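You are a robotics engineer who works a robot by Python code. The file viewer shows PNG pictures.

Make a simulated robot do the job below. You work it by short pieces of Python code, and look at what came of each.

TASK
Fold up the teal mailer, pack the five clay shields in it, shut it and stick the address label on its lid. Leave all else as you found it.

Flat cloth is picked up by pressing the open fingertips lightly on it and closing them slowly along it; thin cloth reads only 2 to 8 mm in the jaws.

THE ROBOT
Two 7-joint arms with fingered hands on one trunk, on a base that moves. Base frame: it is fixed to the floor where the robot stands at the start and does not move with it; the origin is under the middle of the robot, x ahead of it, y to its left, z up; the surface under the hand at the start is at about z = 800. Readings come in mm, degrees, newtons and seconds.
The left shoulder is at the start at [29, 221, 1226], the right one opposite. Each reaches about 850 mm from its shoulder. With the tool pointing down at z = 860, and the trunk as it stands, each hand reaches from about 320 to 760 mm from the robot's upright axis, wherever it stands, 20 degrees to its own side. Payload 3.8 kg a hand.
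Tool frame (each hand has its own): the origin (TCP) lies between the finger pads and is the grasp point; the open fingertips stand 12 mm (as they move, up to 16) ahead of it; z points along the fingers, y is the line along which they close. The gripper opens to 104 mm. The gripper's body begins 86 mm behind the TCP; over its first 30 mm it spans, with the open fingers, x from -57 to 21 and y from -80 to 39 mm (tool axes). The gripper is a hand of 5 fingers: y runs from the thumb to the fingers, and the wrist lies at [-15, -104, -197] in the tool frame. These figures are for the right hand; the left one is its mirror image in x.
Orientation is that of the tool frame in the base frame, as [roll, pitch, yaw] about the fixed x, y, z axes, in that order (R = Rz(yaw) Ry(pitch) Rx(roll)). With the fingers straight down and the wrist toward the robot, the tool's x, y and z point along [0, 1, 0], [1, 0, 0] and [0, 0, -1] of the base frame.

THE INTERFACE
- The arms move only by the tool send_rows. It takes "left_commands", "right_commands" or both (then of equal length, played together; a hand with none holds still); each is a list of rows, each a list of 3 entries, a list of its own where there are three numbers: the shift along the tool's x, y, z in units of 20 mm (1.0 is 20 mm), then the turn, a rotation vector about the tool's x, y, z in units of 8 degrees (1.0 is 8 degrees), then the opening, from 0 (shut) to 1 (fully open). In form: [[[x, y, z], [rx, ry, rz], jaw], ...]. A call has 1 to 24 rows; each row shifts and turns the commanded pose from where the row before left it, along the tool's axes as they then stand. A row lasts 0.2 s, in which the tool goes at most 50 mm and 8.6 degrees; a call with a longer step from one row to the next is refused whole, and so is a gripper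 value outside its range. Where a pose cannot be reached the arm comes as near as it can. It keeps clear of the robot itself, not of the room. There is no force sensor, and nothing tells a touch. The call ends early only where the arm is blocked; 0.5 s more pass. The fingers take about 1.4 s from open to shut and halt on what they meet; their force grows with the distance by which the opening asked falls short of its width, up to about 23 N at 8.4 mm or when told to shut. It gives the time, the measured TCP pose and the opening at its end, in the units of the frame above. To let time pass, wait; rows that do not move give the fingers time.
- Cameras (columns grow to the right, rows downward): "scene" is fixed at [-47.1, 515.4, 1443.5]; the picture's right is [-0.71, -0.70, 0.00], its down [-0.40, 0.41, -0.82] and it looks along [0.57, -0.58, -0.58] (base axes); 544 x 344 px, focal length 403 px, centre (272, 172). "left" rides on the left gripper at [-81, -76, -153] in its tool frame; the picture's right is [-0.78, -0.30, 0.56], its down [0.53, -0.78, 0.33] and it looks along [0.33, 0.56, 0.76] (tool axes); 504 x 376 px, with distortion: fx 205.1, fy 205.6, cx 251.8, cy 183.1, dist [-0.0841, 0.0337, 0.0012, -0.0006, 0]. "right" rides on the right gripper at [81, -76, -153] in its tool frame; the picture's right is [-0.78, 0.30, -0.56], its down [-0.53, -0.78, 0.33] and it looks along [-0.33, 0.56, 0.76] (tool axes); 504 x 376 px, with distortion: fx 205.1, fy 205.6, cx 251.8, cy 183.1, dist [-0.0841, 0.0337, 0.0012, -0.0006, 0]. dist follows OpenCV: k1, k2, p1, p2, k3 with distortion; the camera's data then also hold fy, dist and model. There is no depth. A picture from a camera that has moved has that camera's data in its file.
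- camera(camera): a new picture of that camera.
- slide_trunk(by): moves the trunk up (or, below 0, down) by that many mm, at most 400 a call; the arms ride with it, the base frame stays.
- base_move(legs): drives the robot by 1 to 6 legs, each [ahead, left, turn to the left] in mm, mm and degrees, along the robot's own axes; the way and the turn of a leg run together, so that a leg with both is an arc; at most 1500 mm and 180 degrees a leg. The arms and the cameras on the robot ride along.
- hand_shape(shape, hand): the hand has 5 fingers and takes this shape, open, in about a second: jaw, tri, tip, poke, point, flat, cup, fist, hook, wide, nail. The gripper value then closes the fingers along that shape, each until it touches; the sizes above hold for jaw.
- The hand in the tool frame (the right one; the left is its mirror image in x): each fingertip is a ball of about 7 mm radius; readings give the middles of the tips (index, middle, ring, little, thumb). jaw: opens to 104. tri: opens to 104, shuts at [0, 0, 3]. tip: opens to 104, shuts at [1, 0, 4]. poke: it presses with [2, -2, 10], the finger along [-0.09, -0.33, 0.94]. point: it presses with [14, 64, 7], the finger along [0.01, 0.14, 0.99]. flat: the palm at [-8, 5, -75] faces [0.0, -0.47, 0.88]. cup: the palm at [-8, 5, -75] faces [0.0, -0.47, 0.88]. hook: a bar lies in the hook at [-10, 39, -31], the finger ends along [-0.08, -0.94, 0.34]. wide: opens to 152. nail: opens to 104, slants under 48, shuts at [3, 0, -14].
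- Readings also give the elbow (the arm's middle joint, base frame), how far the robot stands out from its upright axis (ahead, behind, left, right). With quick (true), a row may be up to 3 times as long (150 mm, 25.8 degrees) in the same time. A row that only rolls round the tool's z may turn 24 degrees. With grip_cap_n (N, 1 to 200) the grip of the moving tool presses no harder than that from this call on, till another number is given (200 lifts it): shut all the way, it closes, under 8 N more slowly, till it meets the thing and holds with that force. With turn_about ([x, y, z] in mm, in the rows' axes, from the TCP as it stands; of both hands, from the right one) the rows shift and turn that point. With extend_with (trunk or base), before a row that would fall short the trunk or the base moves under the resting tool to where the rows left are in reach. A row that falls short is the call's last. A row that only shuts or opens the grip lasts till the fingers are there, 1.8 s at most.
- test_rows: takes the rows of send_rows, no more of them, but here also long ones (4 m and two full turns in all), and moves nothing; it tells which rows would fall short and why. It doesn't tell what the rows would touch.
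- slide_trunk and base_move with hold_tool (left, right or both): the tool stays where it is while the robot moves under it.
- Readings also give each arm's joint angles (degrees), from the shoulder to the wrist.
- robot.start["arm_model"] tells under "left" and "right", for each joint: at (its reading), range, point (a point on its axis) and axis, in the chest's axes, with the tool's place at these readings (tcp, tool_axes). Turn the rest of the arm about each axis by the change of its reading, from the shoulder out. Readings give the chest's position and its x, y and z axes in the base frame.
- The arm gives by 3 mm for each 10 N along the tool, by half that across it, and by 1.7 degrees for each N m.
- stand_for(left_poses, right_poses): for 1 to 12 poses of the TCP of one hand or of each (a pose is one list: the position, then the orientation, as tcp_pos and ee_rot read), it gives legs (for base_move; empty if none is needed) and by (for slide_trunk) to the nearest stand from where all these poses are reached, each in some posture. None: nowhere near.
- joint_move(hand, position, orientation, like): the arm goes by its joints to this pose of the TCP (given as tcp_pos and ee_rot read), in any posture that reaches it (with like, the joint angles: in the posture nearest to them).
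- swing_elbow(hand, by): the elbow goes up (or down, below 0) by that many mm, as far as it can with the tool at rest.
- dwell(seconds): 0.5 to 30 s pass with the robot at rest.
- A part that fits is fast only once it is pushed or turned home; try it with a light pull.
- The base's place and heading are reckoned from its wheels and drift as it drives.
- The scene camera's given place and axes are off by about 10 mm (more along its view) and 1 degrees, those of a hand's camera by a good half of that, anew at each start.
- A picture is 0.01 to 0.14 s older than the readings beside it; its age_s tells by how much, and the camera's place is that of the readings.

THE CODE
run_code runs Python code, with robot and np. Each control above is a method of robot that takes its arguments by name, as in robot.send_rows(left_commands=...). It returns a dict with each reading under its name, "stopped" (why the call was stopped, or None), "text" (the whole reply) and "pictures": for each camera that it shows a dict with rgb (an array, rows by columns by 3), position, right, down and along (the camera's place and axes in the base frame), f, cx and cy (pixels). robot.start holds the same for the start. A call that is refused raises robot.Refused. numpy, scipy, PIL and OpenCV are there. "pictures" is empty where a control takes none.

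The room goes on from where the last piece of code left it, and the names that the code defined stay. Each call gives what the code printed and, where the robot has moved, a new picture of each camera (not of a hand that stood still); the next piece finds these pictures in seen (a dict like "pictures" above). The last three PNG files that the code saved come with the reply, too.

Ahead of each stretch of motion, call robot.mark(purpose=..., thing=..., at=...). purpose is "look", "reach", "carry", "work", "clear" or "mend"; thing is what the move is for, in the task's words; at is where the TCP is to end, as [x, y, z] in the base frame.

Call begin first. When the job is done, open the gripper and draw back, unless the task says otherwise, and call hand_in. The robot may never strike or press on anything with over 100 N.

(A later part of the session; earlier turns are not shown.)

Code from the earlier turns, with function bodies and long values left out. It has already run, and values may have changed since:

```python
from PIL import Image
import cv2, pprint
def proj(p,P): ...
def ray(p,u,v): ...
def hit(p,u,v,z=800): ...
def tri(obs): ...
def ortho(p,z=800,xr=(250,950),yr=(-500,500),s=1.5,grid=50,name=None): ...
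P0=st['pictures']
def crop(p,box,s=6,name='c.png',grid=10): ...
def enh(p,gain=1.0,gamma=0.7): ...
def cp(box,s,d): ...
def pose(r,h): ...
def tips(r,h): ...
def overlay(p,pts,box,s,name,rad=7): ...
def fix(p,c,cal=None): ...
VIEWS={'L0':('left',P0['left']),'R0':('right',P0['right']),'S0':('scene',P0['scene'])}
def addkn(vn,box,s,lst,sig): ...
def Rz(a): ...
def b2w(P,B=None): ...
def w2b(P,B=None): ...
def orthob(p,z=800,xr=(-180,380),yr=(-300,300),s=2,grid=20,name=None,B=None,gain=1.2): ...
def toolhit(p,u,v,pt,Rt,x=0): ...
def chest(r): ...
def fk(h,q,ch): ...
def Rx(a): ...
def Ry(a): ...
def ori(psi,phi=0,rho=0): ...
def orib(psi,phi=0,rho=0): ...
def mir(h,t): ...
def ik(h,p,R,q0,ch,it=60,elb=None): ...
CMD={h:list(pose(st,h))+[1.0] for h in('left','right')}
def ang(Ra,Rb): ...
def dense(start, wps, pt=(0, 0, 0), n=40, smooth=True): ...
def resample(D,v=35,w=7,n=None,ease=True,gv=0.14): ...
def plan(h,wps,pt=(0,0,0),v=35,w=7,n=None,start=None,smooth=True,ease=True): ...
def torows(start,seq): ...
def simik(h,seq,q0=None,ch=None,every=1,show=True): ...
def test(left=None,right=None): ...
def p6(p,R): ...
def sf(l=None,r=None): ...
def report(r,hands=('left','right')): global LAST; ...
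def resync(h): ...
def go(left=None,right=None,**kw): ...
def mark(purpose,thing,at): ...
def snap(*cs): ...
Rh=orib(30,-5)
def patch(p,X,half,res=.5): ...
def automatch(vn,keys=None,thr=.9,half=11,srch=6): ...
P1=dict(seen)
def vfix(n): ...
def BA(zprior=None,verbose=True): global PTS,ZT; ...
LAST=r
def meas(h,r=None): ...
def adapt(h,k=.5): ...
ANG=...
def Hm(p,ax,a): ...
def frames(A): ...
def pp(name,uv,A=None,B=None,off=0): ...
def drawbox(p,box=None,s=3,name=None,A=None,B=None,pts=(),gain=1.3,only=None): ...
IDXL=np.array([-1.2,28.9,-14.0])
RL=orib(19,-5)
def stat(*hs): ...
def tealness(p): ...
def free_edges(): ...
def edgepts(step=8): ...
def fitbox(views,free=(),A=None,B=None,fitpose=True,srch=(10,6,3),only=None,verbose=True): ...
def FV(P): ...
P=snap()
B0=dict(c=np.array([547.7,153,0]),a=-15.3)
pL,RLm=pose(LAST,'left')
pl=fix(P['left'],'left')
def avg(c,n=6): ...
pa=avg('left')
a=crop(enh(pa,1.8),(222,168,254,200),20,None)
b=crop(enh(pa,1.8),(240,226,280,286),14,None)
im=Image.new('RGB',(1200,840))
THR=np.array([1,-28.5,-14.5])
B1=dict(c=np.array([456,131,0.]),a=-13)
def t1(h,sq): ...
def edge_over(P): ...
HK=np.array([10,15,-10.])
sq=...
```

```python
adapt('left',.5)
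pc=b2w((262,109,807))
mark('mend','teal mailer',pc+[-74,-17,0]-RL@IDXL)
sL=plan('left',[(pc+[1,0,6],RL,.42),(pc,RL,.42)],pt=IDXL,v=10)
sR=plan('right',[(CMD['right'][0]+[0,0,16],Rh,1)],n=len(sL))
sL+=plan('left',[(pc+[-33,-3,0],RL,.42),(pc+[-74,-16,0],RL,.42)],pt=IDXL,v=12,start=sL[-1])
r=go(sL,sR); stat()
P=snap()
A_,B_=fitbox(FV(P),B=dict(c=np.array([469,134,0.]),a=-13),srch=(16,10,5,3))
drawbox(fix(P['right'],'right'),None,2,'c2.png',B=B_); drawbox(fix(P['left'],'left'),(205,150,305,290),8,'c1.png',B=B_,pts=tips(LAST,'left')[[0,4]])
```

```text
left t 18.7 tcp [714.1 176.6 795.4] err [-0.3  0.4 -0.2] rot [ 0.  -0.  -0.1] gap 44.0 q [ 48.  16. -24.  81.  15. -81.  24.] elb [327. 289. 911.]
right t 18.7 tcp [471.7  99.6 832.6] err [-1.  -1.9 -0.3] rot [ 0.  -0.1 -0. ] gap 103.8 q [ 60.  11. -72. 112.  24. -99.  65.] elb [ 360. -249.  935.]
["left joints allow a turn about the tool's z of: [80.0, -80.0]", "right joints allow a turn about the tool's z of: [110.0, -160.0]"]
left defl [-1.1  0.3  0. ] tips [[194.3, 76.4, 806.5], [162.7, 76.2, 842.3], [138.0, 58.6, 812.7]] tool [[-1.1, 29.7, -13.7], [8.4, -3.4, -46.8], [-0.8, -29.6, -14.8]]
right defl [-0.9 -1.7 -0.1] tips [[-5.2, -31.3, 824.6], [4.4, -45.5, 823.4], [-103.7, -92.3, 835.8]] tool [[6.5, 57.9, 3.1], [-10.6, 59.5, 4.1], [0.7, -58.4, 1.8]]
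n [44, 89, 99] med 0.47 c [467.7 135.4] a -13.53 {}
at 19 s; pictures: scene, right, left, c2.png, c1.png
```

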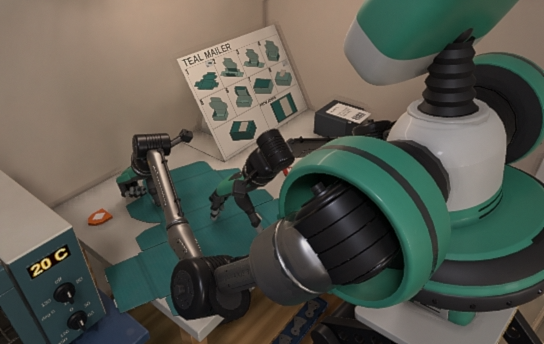

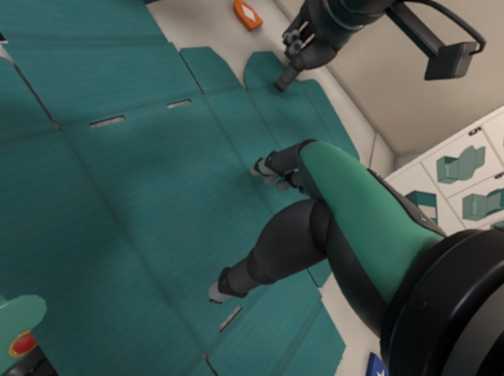

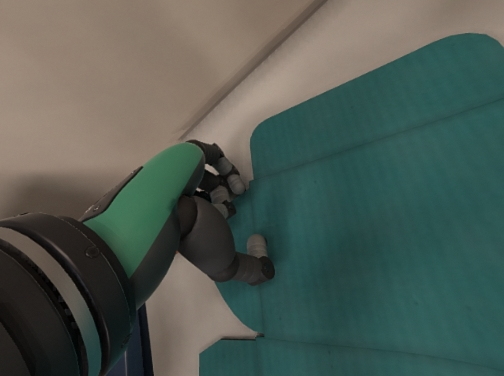

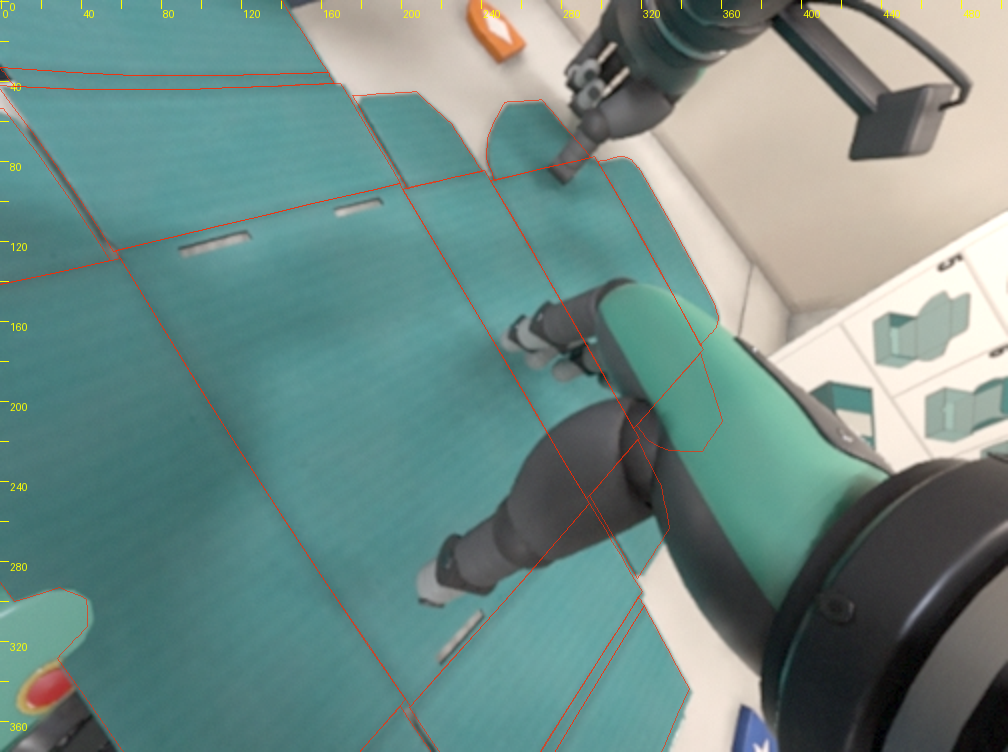

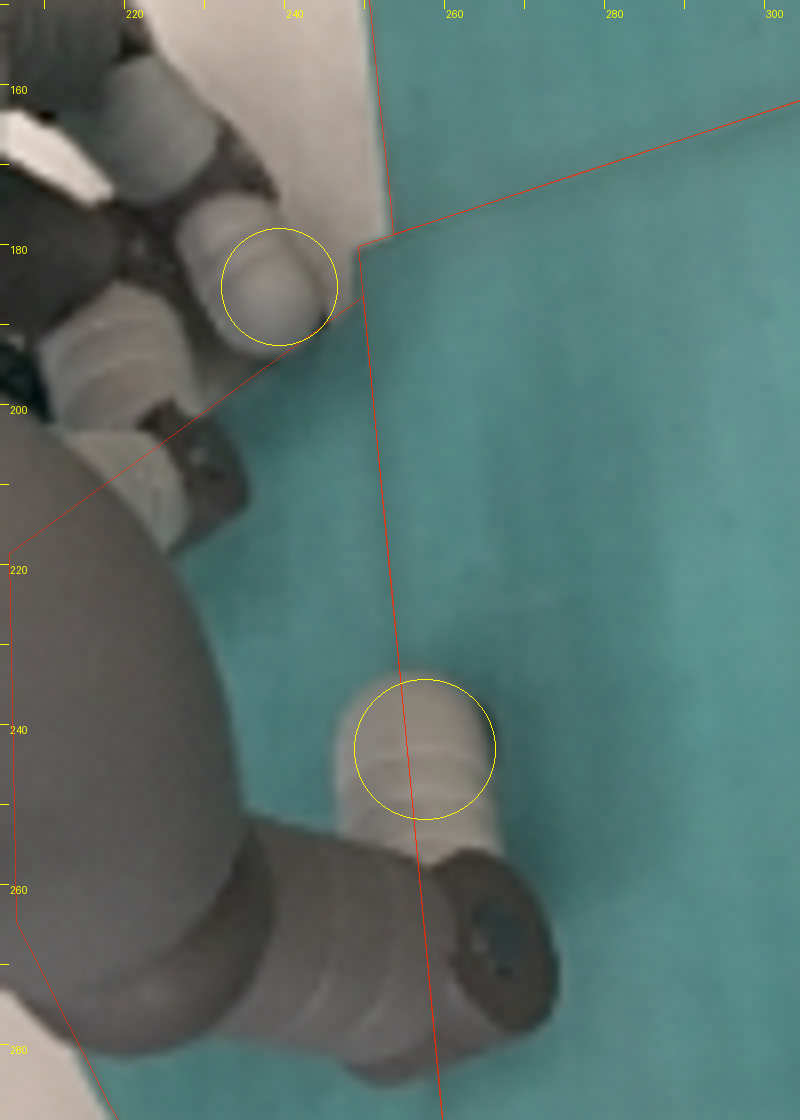

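```python
BOX=B_
mark('reach','teal mailer',b2w((300,-50,840)))
r=robot.slide_trunk(by=50); 
for h in CMD: CMD[h][0]=CMD[h][0]+[0,0,50]
report(r); print(r['chest position'],r['chest axes'])
r=robot.swing_elbow(hand='left',by=130); report(r)
r=robot.hand_shape(shape='hook',hand='left'); CMD['left'][2]=1
r=robot.hand_shape(shape='nail',hand='right'); CMD['right'][2]=1; report(r); stat(); print(r['left_fingertips'],r['right_fingertips'])
P=snap(); crop(enh(P['right'],1.3),(230,0,504,150),5,'c1.png')
```

```text
left t 19.9 tcp [713.9 175.7 845.4] err [-0.5 -0.5 -0.2] rot [ 0.  -0.  -0.2] gap 44.0 q [ 46.  10. -19.  75.  10. -80.  19.] elb [314. 266. 965.]
right t 19.9 tcp [473.1 100.  881.7] err [ 0.4 -1.5 -1.2] rot [ 0.1 -0.2  0.1] gap 103.8 q [  41.    3.  -58.  110.    8. -101.   48.] elb [ 287. -214.  939.]
[72.7, 0.3, 1176.4] [[0.9934, -0.0006, -0.1148], [0.0006, 1.0, -0.0001], [0.1148, 0.0, 0.9934]]
left t 21.7 tcp [714.9 176.8 845.8] err [0.5 0.6 0.2] rot [-0.   0.1 -0.1] gap 44.0 q [ 78.  36. -82.  75.  52. -61.  50.] elb [ 355.  366. 1096.]
right t 21.7 tcp [472.8 100.  882.2] err [ 0.1 -1.5 -0.7] rot [ 0.1 -0.1  0.1] gap 103.8 q [  41.    3.  -58.  109.    8. -101.   48.] elb [ 286. -213.  938.]
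left t 24.2 tcp [715.1 176.8 845.7] err [0.7 0.6 0.1] rot [ 0.  -0.  -0.3] gap 40.0 q [ 78.  36. -82.  75.  52. -61.  50.] elb [ 355.  366. 1096.]
right t 24.2 tcp [472.6 100.8 883.3] err [-0.1 -0.7  0.4] rot [ 0.1 -0.1  0.1] gap 103.2 q [  41.    3.  -58.  109.    8. -101.   48.] elb [ 286. -213.  938.]
left defl [-0.   1.   0.6] tips [[265.7, 100.7, 859.1], [263.6, 118.8, 852.3], [294.6, 67.6, 883.5]] tool [[-7.9, 32.8, -16.3], [10.0, 36.7, -9.8], [-48.2, 48.3, -42.2]]
right defl [-0.1 -0.4  0.7] tips [[63.0, -4.9, 875.7], [18.5, -40.1, 928.3], [-38.6, -59.9, 886.5]] tool [[0.1, 57.7, 2.7], [-9.3, -2.5, -45.0], [0.7, -58.4, 1.8]]
[[-7.9, 32.8, -16.3], [10.0, 36.7, -9.8], [27.6, 30.4, -15.7], [46.6, 22.1, -29.9], [-48.2, 48.3, -42.2]] [[0.1, 57.7, 2.7], [-9.3, -2.5, -45.0], [-25.1, -6.7, -49.8], [-36.7, -9.2, -55.0], [0.7, -58.4, 1.8]]
at 24 s; pictures: scene, right, left, c1.png
```

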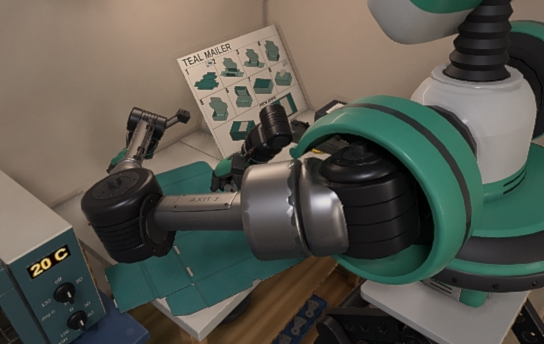

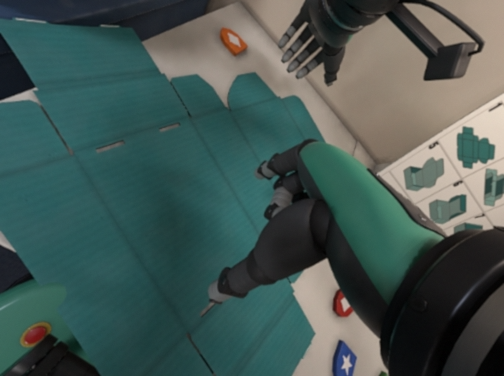

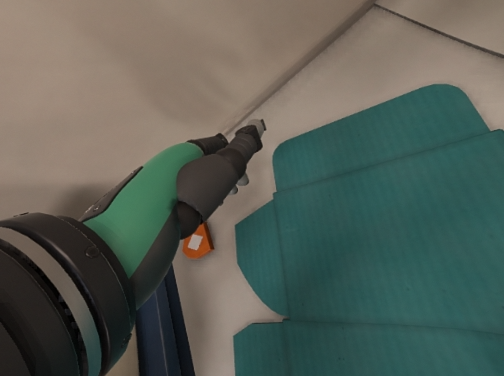

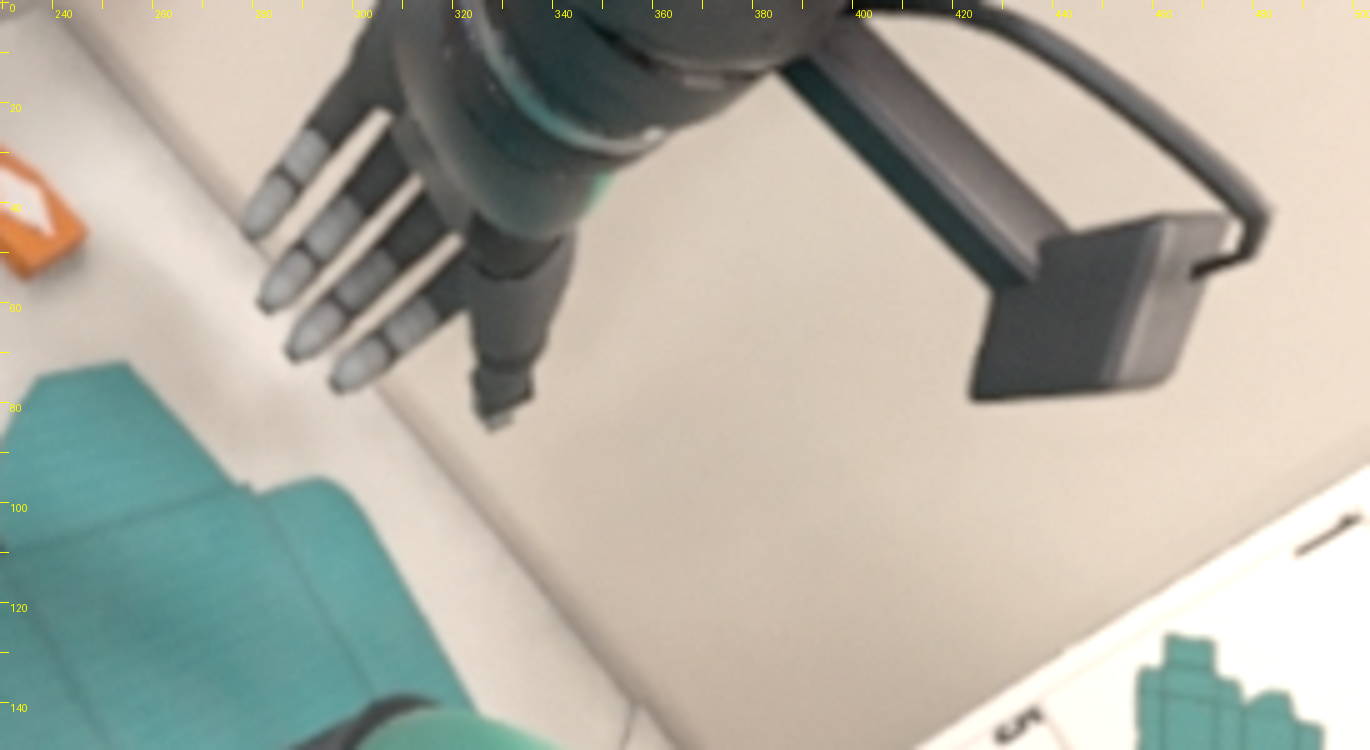

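```python
adapt('left',.5);adapt('right',.5)
HK=np.array([10,36.7,-9.8])
def t2(sl,sr):
    N=max(len(s) for s in(sl,sr) if s); kw={}
    for h,s in(('left',sl),('right',sr)):
        if not s: continue
        s=list(s)+[s[-1]]*(N-len(s))
        if N>24: s=[s[i] for i in np.linspace(0,N-1,24).round().astype(int)]
        kw[h+'_commands']=torows(CMD[h],s)
    print(min(N,24),[l[:150] for l in robot.test_rows(**kw)['text'].split('\n') if 'fingertips' not in l])
for dx in(0,25,50):
  Bx=dict(c=BOX['c']+[dx,0,0],a=BOX['a'])
  for psi in(5,20):
    Rr=ori(psi,28); print('--',dx,psi)
    sq=plan('right',[(b2w((-120,-90,850),Bx),Rr,.42),(b2w((-150,-92,820),Bx),Rr,.42),(b2w((-150,-92,790),Bx),Rr,.42),(b2w((-120,-85,790),Bx),Rr,.42),(b2w((-112,-80,880),Bx),Rr,.42)],pt=THR)
    t2(None,sq)
  for psi,phi in((-45,0),(-45,12),(-20,12)):
    Rl=ori(psi,phi); t2(plan('left',[(b2w((342,-60,840),Bx),Rl,1),(b2w((342,-60,808),Bx),Rl,1)],pt=HK),None)
```

```text
-- 0 5
12 ["right hand would fall short: row 5, 6, 7 (row 5: the arm would meet the robot's body; short by 10.0 mm and 3.0 degrees; the last pose is in reach with"]
-- 0 20
12 ["right hand would fall short: row 5, 6, 7 (row 5: the arm would meet the robot's body; short by 4.0 mm and 1.0 degrees; the last pose is in reach with "]
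10 ['every row is in reach']
10 ['every row is in reach']
8 ['every row is in reach']
-- 25 5
12 ["right hand would fall short: row 6, 7 (row 6: the arm would meet the robot's body; short by 17.0 mm and 3.0 degrees; the last pose is in reach with th"]
-- 25 20
12 ['every row is in reach']
10 ['left hand would fall short: row 9, 10 (row 9: the arm is stretched; short by 16.0 mm and 3.0 degrees; the last pose is in reach with the trunk moved b']
10 ['every row is in reach']
9 ['every row is in reach']
-- 50 5
12 ['every row is in reach']
-- 50 20
12 ['every row is in reach']
10 ['left hand would fall short: row 6, 7, 8, 9, 10 (row 6: the arm is stretched; short by 3.0 mm and 1.0 degrees; the last pose is in reach with the trunk']
10 ['left hand would fall short: row 8, 9, 10 (row 8: the arm is stretched; short by 5.0 mm and 4.0 degrees; the last pose is in reach with the trunk moved']
9 ['every row is in reach']
at 24 s; pictures: scene
```

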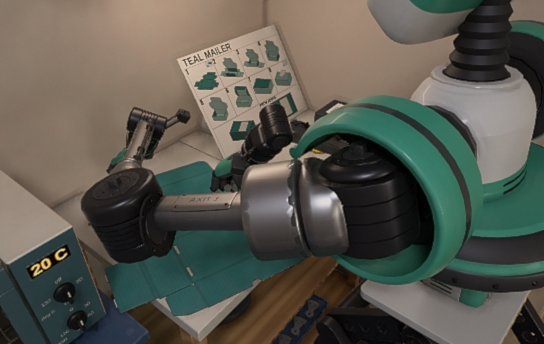

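```python
def bmove(dx,dy=0,**kw):
    b0=np.array(LAST['robot x, y, heading']); p0={h:meas(h)[0] for h in CMD}
    r=robot.base_move(legs=[[dx,dy,0]],**kw)
    ht=kw.get('hold_tool')
    for h in CMD:
        if not(ht in(h,'both')): CMD[h][0]=CMD[h][0]+[dx,dy,0]
    report(r); print(r['robot x, y, heading'],r['chest position']); return r
RRf=ori(12,28); RLh=ori(-32,12)
mark('reach','teal mailer',b2w((-120,-85,790))-RRf@THR)
bmove(-40); adapt('left',.6); adapt('right',.6)
sR=plan('right',[(b2w((-135,-92,850)),RRf,.42),(b2w((-150,-94,822)),RRf,.42),(b2w((-150,-94,792)),RRf,.42)],pt=THR,v=30)
sL=plan('left',[(b2w((330,-30,850)),RLh,1),(b2w((348,-58,830)),RLh,1)],pt=HK,n=len(sR))
t2(sL,sR)
r=go(sL,sR); stat(); print(w2b(tips(r,'left')).round(1))
P=snap(); A_,B_=fitbox(FV(P))
drawbox(fix(P['right'],'right'),None,3,'c2.png',pts=tips(LAST,'right')[[0,4]]); drawbox(fix(P['left'],'left'),None,2,'c1.png',pts=tips(LAST,'left'))
```

```text
left t 25.7 tcp [676.8 176.1 846.3] err [ 2.3 -0.6  0.4] rot [ 0.  -0.  -0.2] gap 40.0 q [ 78.  36. -82.  75.  52. -61.  50.] elb [ 314.  367. 1097.]
right t 25.7 tcp [433.2 100.7 883.1] err [ 0.7 -0.6 -0.1] rot [ 0.1 -0.1  0.1] gap 104.1 q [  41.    3.  -58.  109.    8. -101.   48.] elb [ 255. -212.  938.]
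[30.3, -1.6, -0.1] [34.4, 0.8, 1177.2]
8 ['every row is in reach']
left t 27.8 tcp [758.8   6.1 813.5] err [ 0.3 -0.9  0.7] rot [ 0.  -0.1 -0.1] gap 40.0 q [ 74.   4. -74.  30.  76. -29. -12.] elb [ 345.  212. 1068.]
right t 27.8 tcp [330.2  86.3 791.8] err [-1.2  1.5 -0.8] rot [-0.1 -0.2  0.1] gap 43.7 q [ 27.  21. -92. 119. -45. -86.  81.] elb [ 171. -297.  908.]
["left joints allow a turn about the tool's z of: [0.0, 0.0]", "right joints allow a turn about the tool's z of: [70.0, -130.0]"]
left defl [ 0.2 -1.1  1.6] tips [[337.9, -74.3, 836.3], [348.5, -58.9, 830.8], [334.3, -115.6, 864.8]] tool [[-7.9, 32.8, -16.3], [10.0, 36.7, -9.8], [-48.2, 48.3, -42.2]]
right defl [-1.1  0.4  0.1] tips [[-106.5, -70.9, 817.0], [-141.8, -99.0, 831.6], [-153.1, -93.4, 791.1]] tool [[1.3, 27.8, -13.7], [-8.8, -4.0, -47.3], [1.2, -30.0, -15.3]]
[[ 337.9  -74.3  836.3]
 [ 348.5  -58.9  830.8]
 [ 347.1  -39.9  835.3]
 [ 342.6  -18.4  847.4]
 [ 334.3 -115.6  864.8]]
n [45, 85, 110] med 0.39 c [466.9 134.9] a -13.80 {}
at 28 s; pictures: scene, right, left, c2.png, c1.png
```

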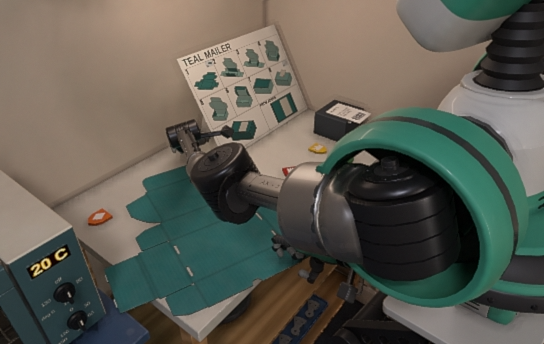

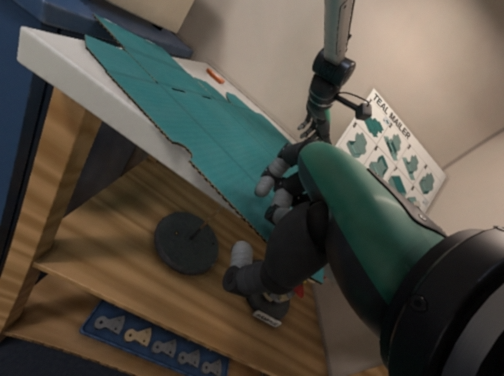

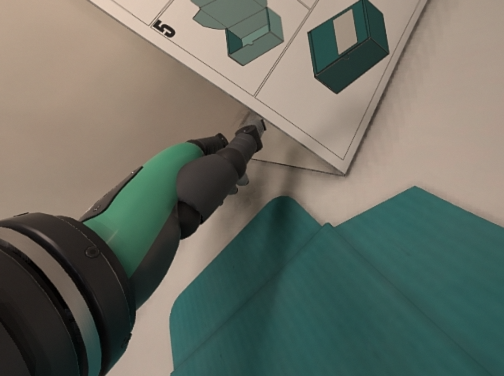

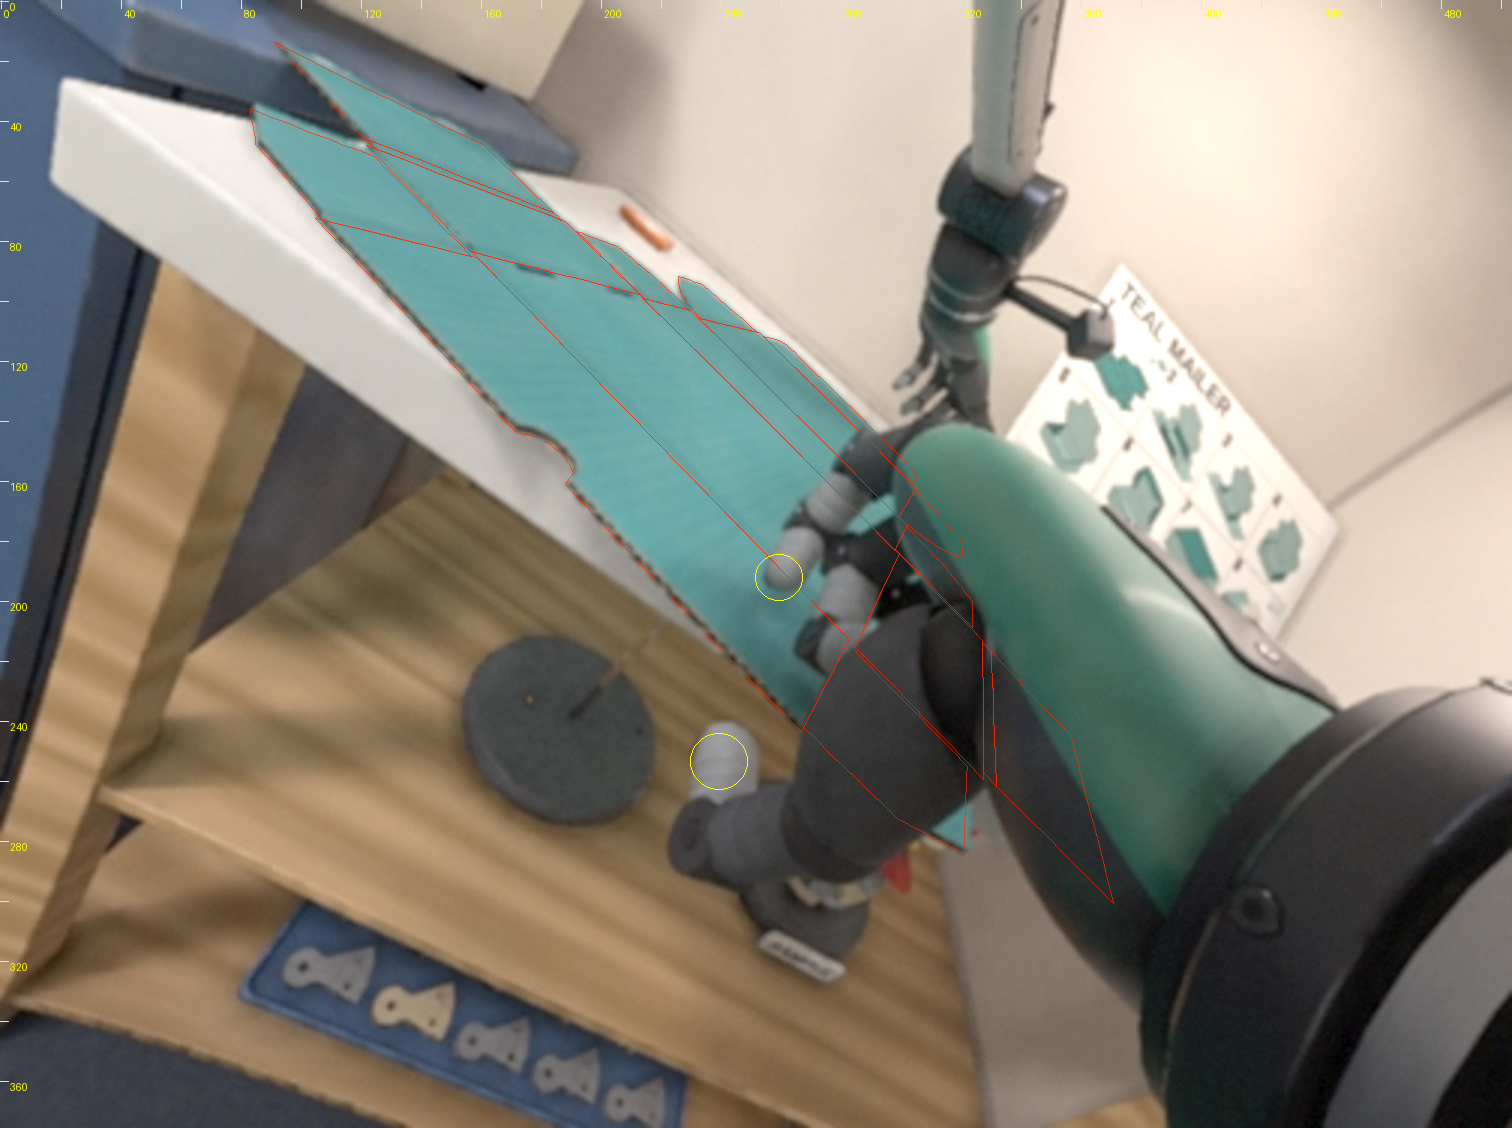

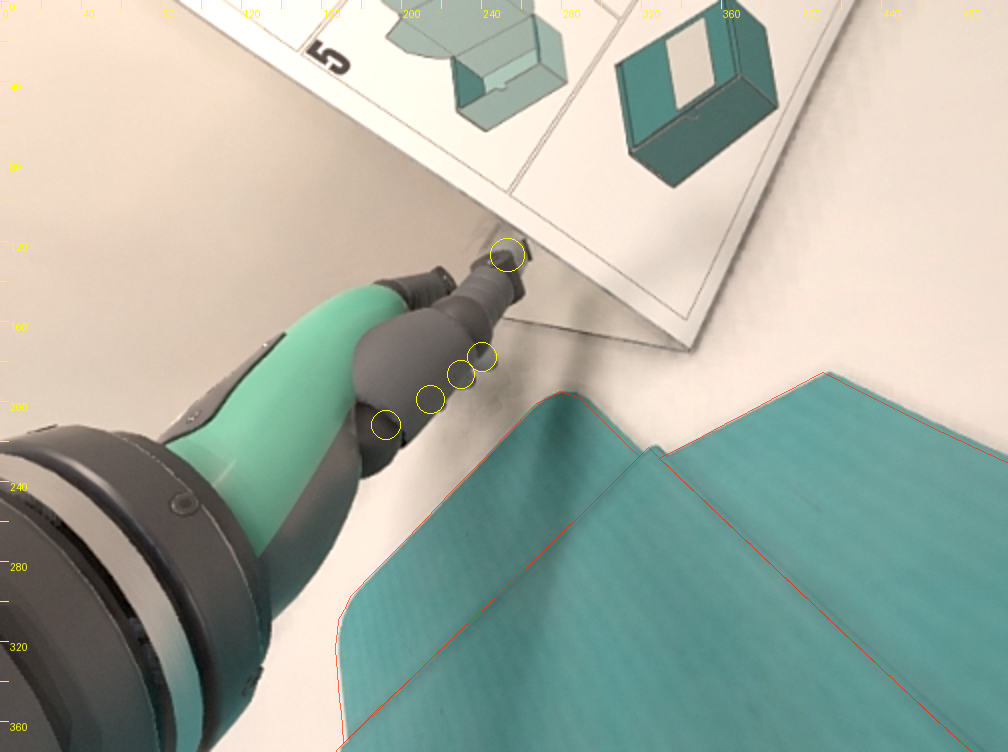

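```python
d=np.abs(P['scene']['rgb'][20:140,215:310].astype(float)-P1['scene']['rgb'][20:140,215:310]); 
a=P['scene']['rgb'][25:125,240:310].mean(2).astype(np.float32); b=P1['scene']['rgb'][25:125,240:310].mean(2).astype(np.float32); print('card shift',cv2.phaseCorrelate(a,b))
BOX=B_
mark('work','teal mailer',b2w((-117,-83,850))-RRf@THR)
sR=plan('right',[(b2w((-120,-85,791)),RRf,.42),(b2w((-119,-85,812)),RRf,.42),(b2w((-115.5,-83,850)),RRf,.42)],pt=THR,v=14)
sL=plan('left',[(b2w((346,-40,812)),RLh,1)],pt=HK,v=12)
r=go(sL,sR); stat()
P=snap()
drawbox(fix(P['right'],'right'),None,3,'c2.png',pts=tips(LAST,'right')[[0,4]]); drawbox(fix(P['left'],'left'),None,2,'c1.png',pts=tips(LAST,'left')); drawbox(fix(P['scene'],'scene'),(80,120,360,344),5,'c3.png')
```

```text
card shift ((-0.015919542001775255, 0.011713146242144035), 0.8045341592364841)
left t 30.0 tcp [757.4  20.9 794.7] err [-2.  -2.1 -0.1] rot [ 0.  -0.1  0.1] gap 40.0 q [ 72.   3. -72.  26.  79. -28. -20.] elb [ 342.  206. 1062.]
right t 30.0 tcp [367.3  87.1 850.4] err [ 0.9 -0.4 -0.2] rot [-0.1 -0.2  0.1] gap 43.7 q [ 31.  19. -85. 124. -37. -88.  72.] elb [ 192. -292.  915.]
["left joints allow a turn about the tool's z of: [0.0, 0.0]", "right joints allow a turn about the tool's z of: [60.0, -180.0]"]
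left defl [-0.9 -2.3  0.4] tips [[334.1, -57.8, 817.5], [344.6, -42.4, 812.0], [330.8, -99.2, 846.0]] tool [[-7.9, 32.8, -16.3], [10.0, 36.7, -9.8], [-48.2, 48.3, -42.2]]
right defl [ 1.  -0.8  0.4] tips [[-68.6, -60.2, 875.6], [-104.8, -88.7, 890.6], [-116.1, -83.8, 849.7]] tool [[1.6, 29.0, -13.1], [-8.3, -3.6, -47.5], [1.2, -30.0, -15.3]]
at 30 s; pictures: scene, right, left, c2.png, c1.png, c3.png
```

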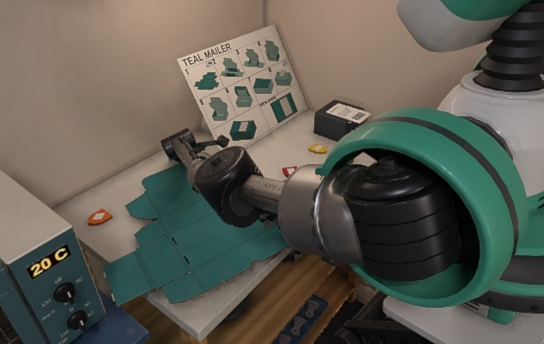

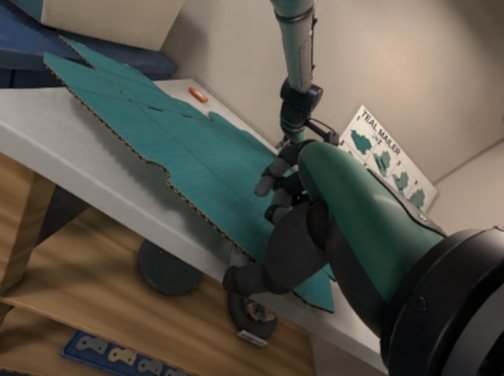

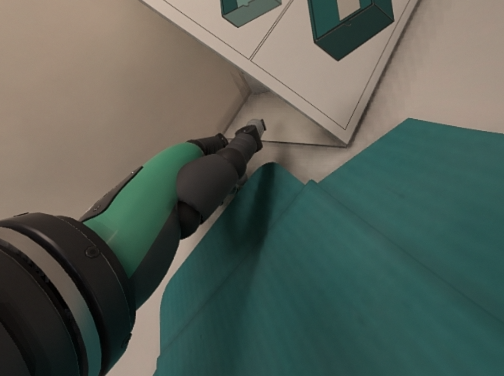

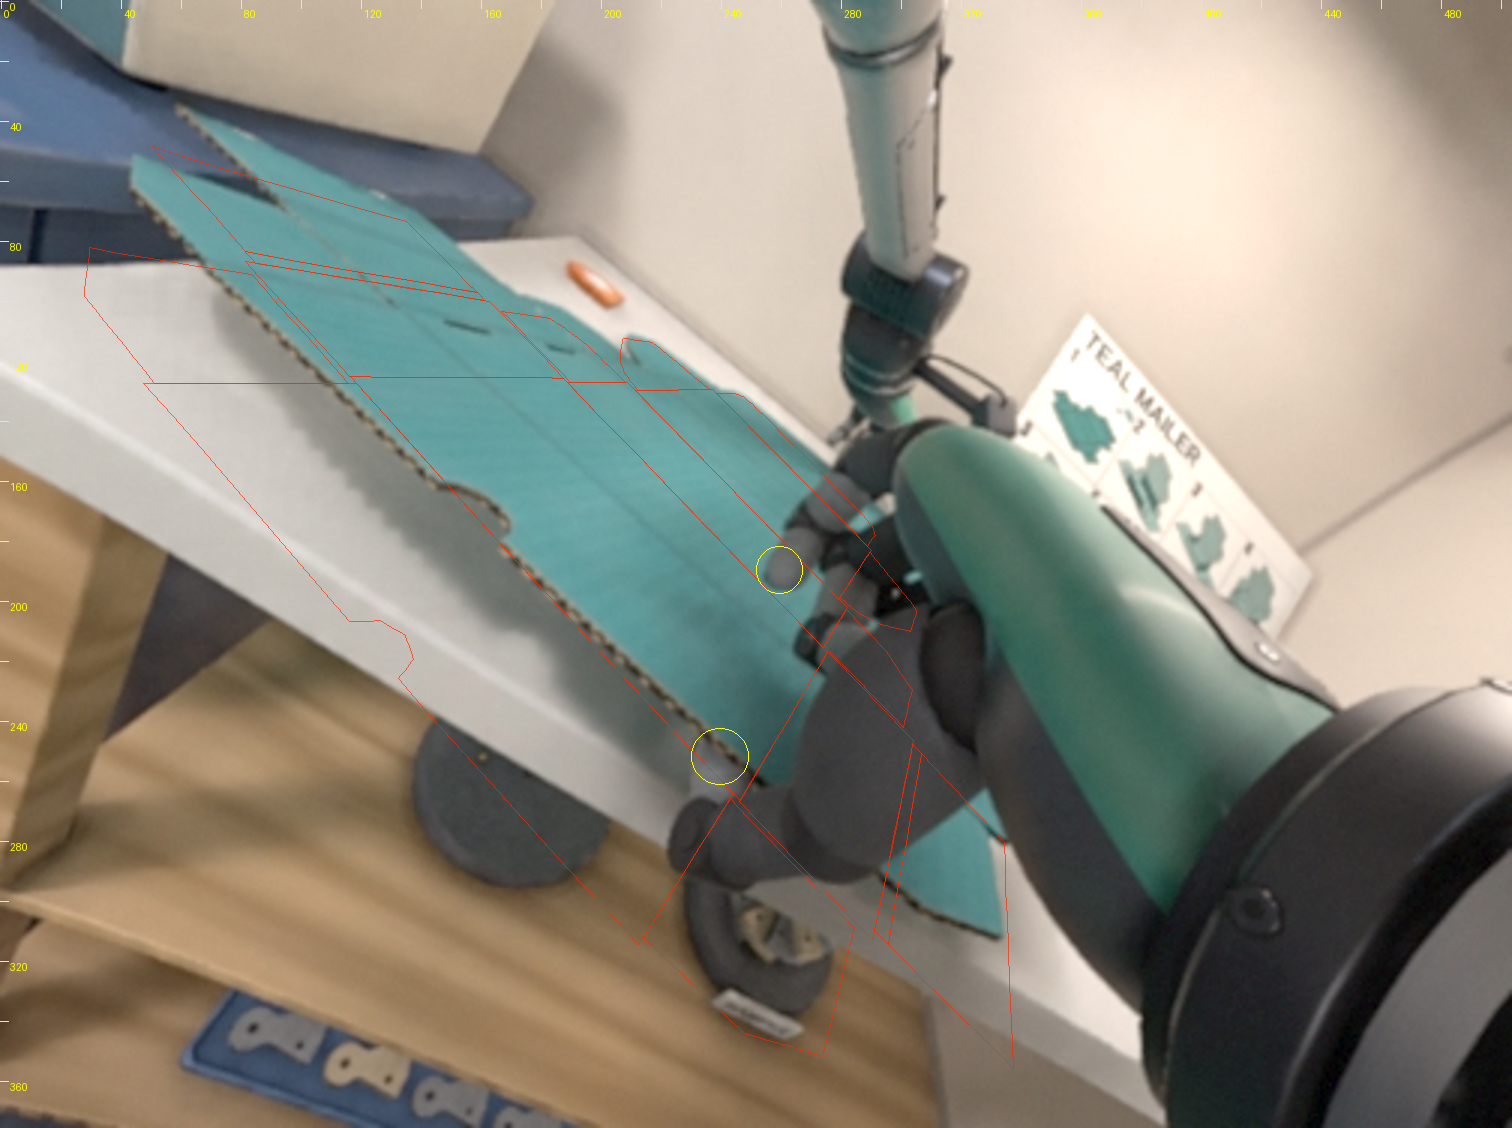

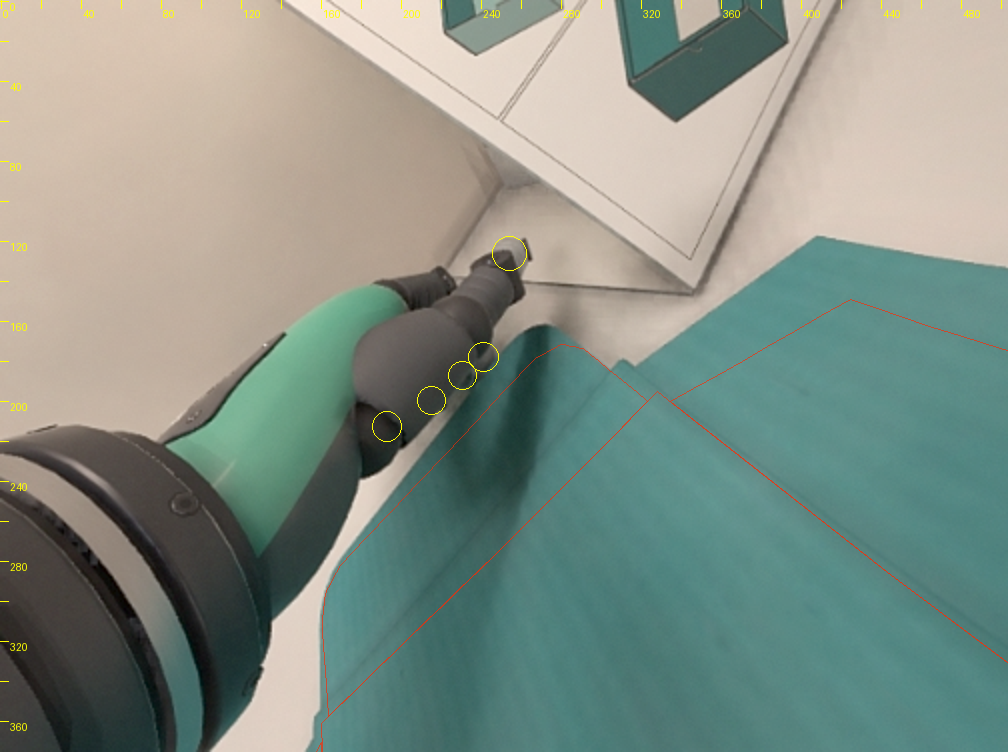

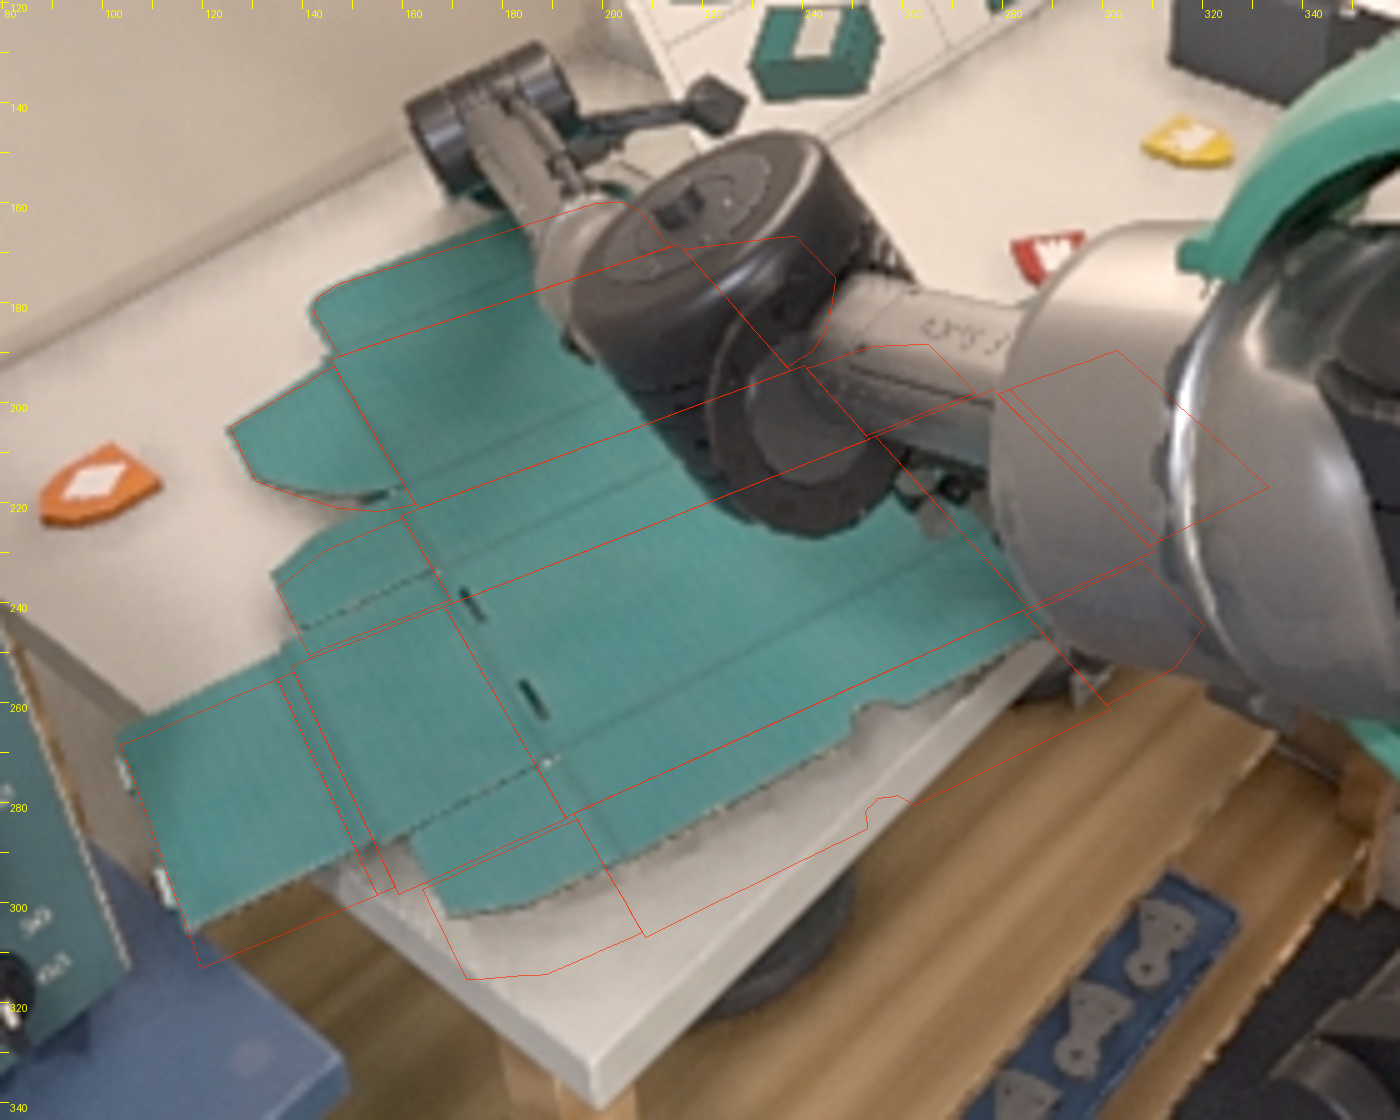

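```python
_frames=frames
ANG.update(dz=0,pit=0,rol=0)
def frames(A):
    T=Hm((0,0,0),(0,1,0),A['pit'])@Hm((0,0,0),(-1,0,0),A['rol']); T[2,3]+=A['dz']
    return {k:T@v for k,v in _frames(A).items()}
A0=dict(ANG,dz=33,pit=5,rol=5)
A_,B_=fitbox(FV(P),free=('dz','pit','rol','front','back','lid'),A=A0,srch=(12,8,5,3))
print(w2b(pp('tuck',[(324,-74),(324,-58),(324,-42),(324,-22),(324,0),(324,74)],A_,B_)).round(1))
print(w2b(pp('front',[(-133.5,-85)],A_,B_)).round(1),w2b(pp('wingR',[(237,-155),(250,-120)],A_,B_)).round(1))
drawbox(fix(P['left'],'left'),None,2,'c1.png',pts=tips(LAST,'left'),A=A_,B=B_)
```

```text
n [43, 88, 92] med 0.40 c [472.2 136.7] a -14.16 {'dz': np.float64(40.3), 'pit': np.float64(8.5), 'rol': np.float64(5.7), 'front': np.float64(-11.1), 'back': np.float64(2.2), 'lid': np.float64(1.6)}
[[327.6 -71.1 817. ]
 [327.5 -55.2 815.4]
 [327.3 -39.3 813.9]
 [327.2 -19.4 811.9]
 [327.    2.5 809.8]
 [326.4  76.1 802.6]]
[-127.3  -82.   857.5] [[ 241.5 -151.8  832. ]
 [ 254.2 -116.9  827.5]]
at 30 s; pictures: c1.png
```

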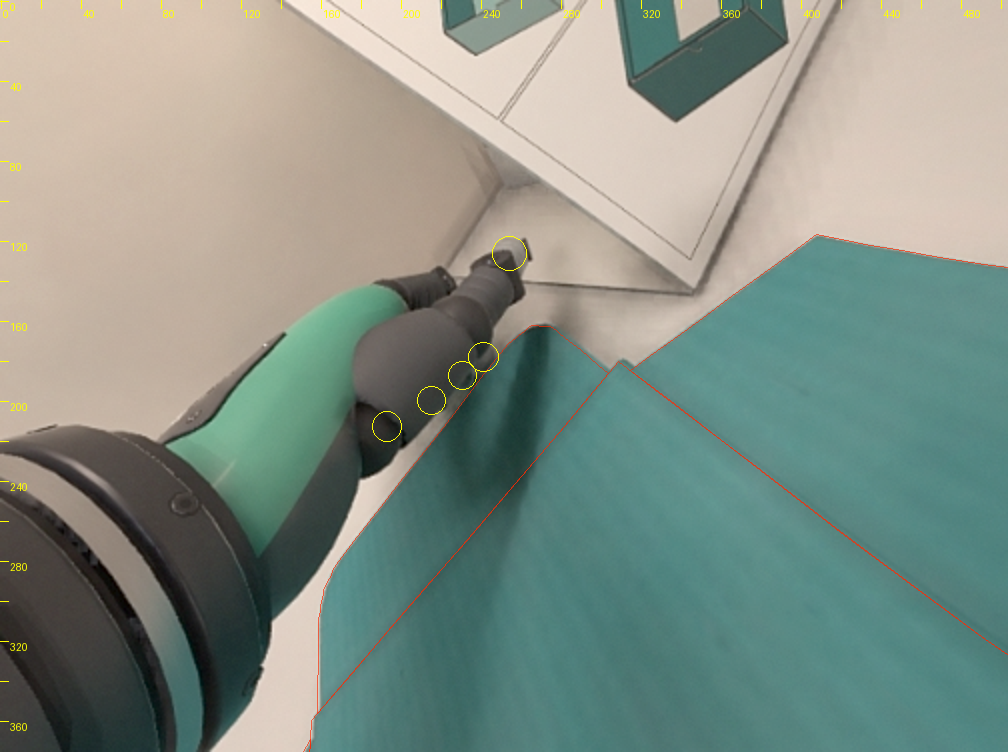

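```python
TL=np.array(LAST['left_fingertips'])
for psi,phi,rho in((-18,12,-20),(-20,8,-18),(-22,12,-20)):
    Rl=ori(psi,phi,rho); print(psi,phi,rho,((TL-HK)@Rl.T@Rz(BOX['a'])).round(1).tolist())
    t2(plan('left',[(b2w((353,-52,811)),Rl,1),(b2w((312,-52,811)),Rl,1)],pt=HK,v=20),plan('right',[(b2w((-105,-81,900)),RRf,.42)],pt=THR,v=14))
```

```text
-18 12 -20 [[-6.2, -14.5, 11.3], [0.0, 0.0, 0.0], [-6.0, 18.6, -1.8], [-15.5, 41.3, 3.1], [1.4, -43.2, 52.0]]
7 ['every row is in reach']
-20 8 -18 [[-6.4, -14.6, 11.1], [0.0, 0.0, 0.0], [-5.0, 18.9, -0.7], [-12.8, 42.0, 5.7], [2.1, -45.4, 50.0]]
7 ['left hand would fall short: row 2, 3, 4 (row 2: the arm is stretched; short by 5.0 mm and 3.0 degrees; another posture of the arm reaches the last pos']
-22 12 -20 [[-7.2, -14.0, 11.3], [0.0, 0.0, 0.0], [-4.7, 18.9, -1.8], [-12.6, 42.3, 3.1], [-1.6, -43.2, 52.0]]
7 ['left hand would fall short: row 2, 4 (row 2: the arm is stretched; short by 3.0 mm and 2.0 degrees; another posture of the arm reaches the last pose; ']
at 30 s; pictures: scene
```

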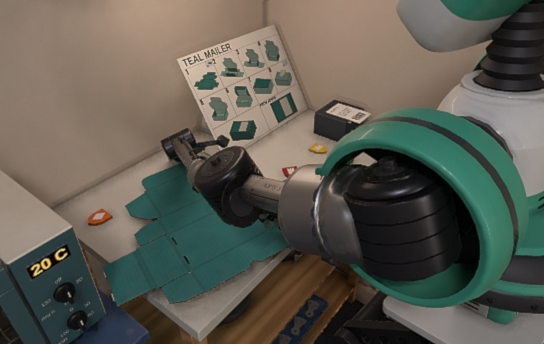

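```python
RLh=ori(-18,12,-20)
mark('work','teal mailer',b2w((353,-52,811))-RLh@HK)
sL=plan('left',[(b2w((353,-52,811)),RLh,1)],pt=HK,n=6)
sR=plan('right',[(b2w((-105,-81,900)),RRf,.42)],pt=THR,n=6)
r=go(sL,sR); stat(); print(w2b(tips(r,'left')).round(1))
P=snap()
A0=dict(A_,dz=60,pit=12,rol=10,front=0,back=0,lid=0)
A2,B2=fitbox(FV(P),free=('dz','pit','rol','front','back','lid','outL','outR'),A=A0,B=dict(c=B_['c']+[4,2,0],a=B_['a']),srch=(14,10,8,5,3))
print(w2b(pp('tuck',[(324,-74),(324,-58),(324,-42),(324,-15),(324,0),(324,74)],A2,B2)).round(1)); print(w2b(pp('front',[(-133.5,-85)],A2,B2)).round(1))
drawbox(fix(P['right'],'right'),None,2,'c2.png',A2,B2,pts=tips(LAST,'right')[[0,4]]); drawbox(fix(P['left'],'left'),None,2,'c1.png',A2,B2,pts=tips(LAST,'left')); drawbox(fix(P['scene'],'scene'),(80,120,360,344),4,'c3.png',A2,B2)
```

```text
left t 31.9 tcp [758.6  -3.6 797.8] err [-1.8  0.3 -0.4] rot [ 0.1 -0.1  0. ] gap 40.0 q [ 72.  -4. -61.  13.  88. -26. -16.] elb [ 341.  171. 1067.]
right t 31.9 tcp [376.5  84.8 900.7] err [-0.6 -2.1  0.1] rot [-0.1 -0.2  0.1] gap 43.6 q [ 33.  17. -81. 130. -32. -93.  66.] elb [ 207. -278.  920.]
["left joints allow a turn about the tool's z of: [0.0, 0.0]", "right joints allow a turn about the tool's z of: [60.0, -160.0]"]
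left defl [-1.5 -0.9  0.2] tips [[344.9, -66.7, 821.9], [351.2, -52.1, 810.6], [352.5, -95.5, 862.5]] tool [[-7.9, 32.8, -16.3], [10.0, 36.7, -9.8], [-48.2, 48.3, -42.2]]
right defl [-0.  -2.3  0.5] tips [[-59.1, -60.2, 925.9], [-95.3, -88.8, 940.9], [-106.7, -83.8, 900.0]] tool [[1.6, 29.0, -13.1], [-8.3, -3.6, -47.5], [1.2, -30.0, -15.3]]
[[344.9 -66.7 821.9]
 [351.2 -52.1 810.6]
 [345.1 -33.6 808.8]
 [335.7 -10.8 813.8]
 [352.5 -95.5 862.5]]
n [12, 100, 83] med 0.81 c [469.7 141.9] a -14.54 {'dz': np.float64(85.4), 'pit': np.float64(8.6), 'rol': np.float64(14.7), 'front': np.float64(5.1), 'back': np.float64(5.7), 'lid': np.float64(-12.2), 'outL': np.float64(-0.5), 'outR': np.float64(-10.9)}
[[319.4 -72.1 843. ]
 [319.  -56.6 839. ]
 [318.6 -41.1 835. ]
 [317.9 -15.  828.2]
 [317.5  -0.5 824.5]
 [315.6  71.1 805.9]]
[-127.7  -71.6  934.3]
at 32 s; pictures: scene, right, left, c2.png, c1.png, c3.png
```

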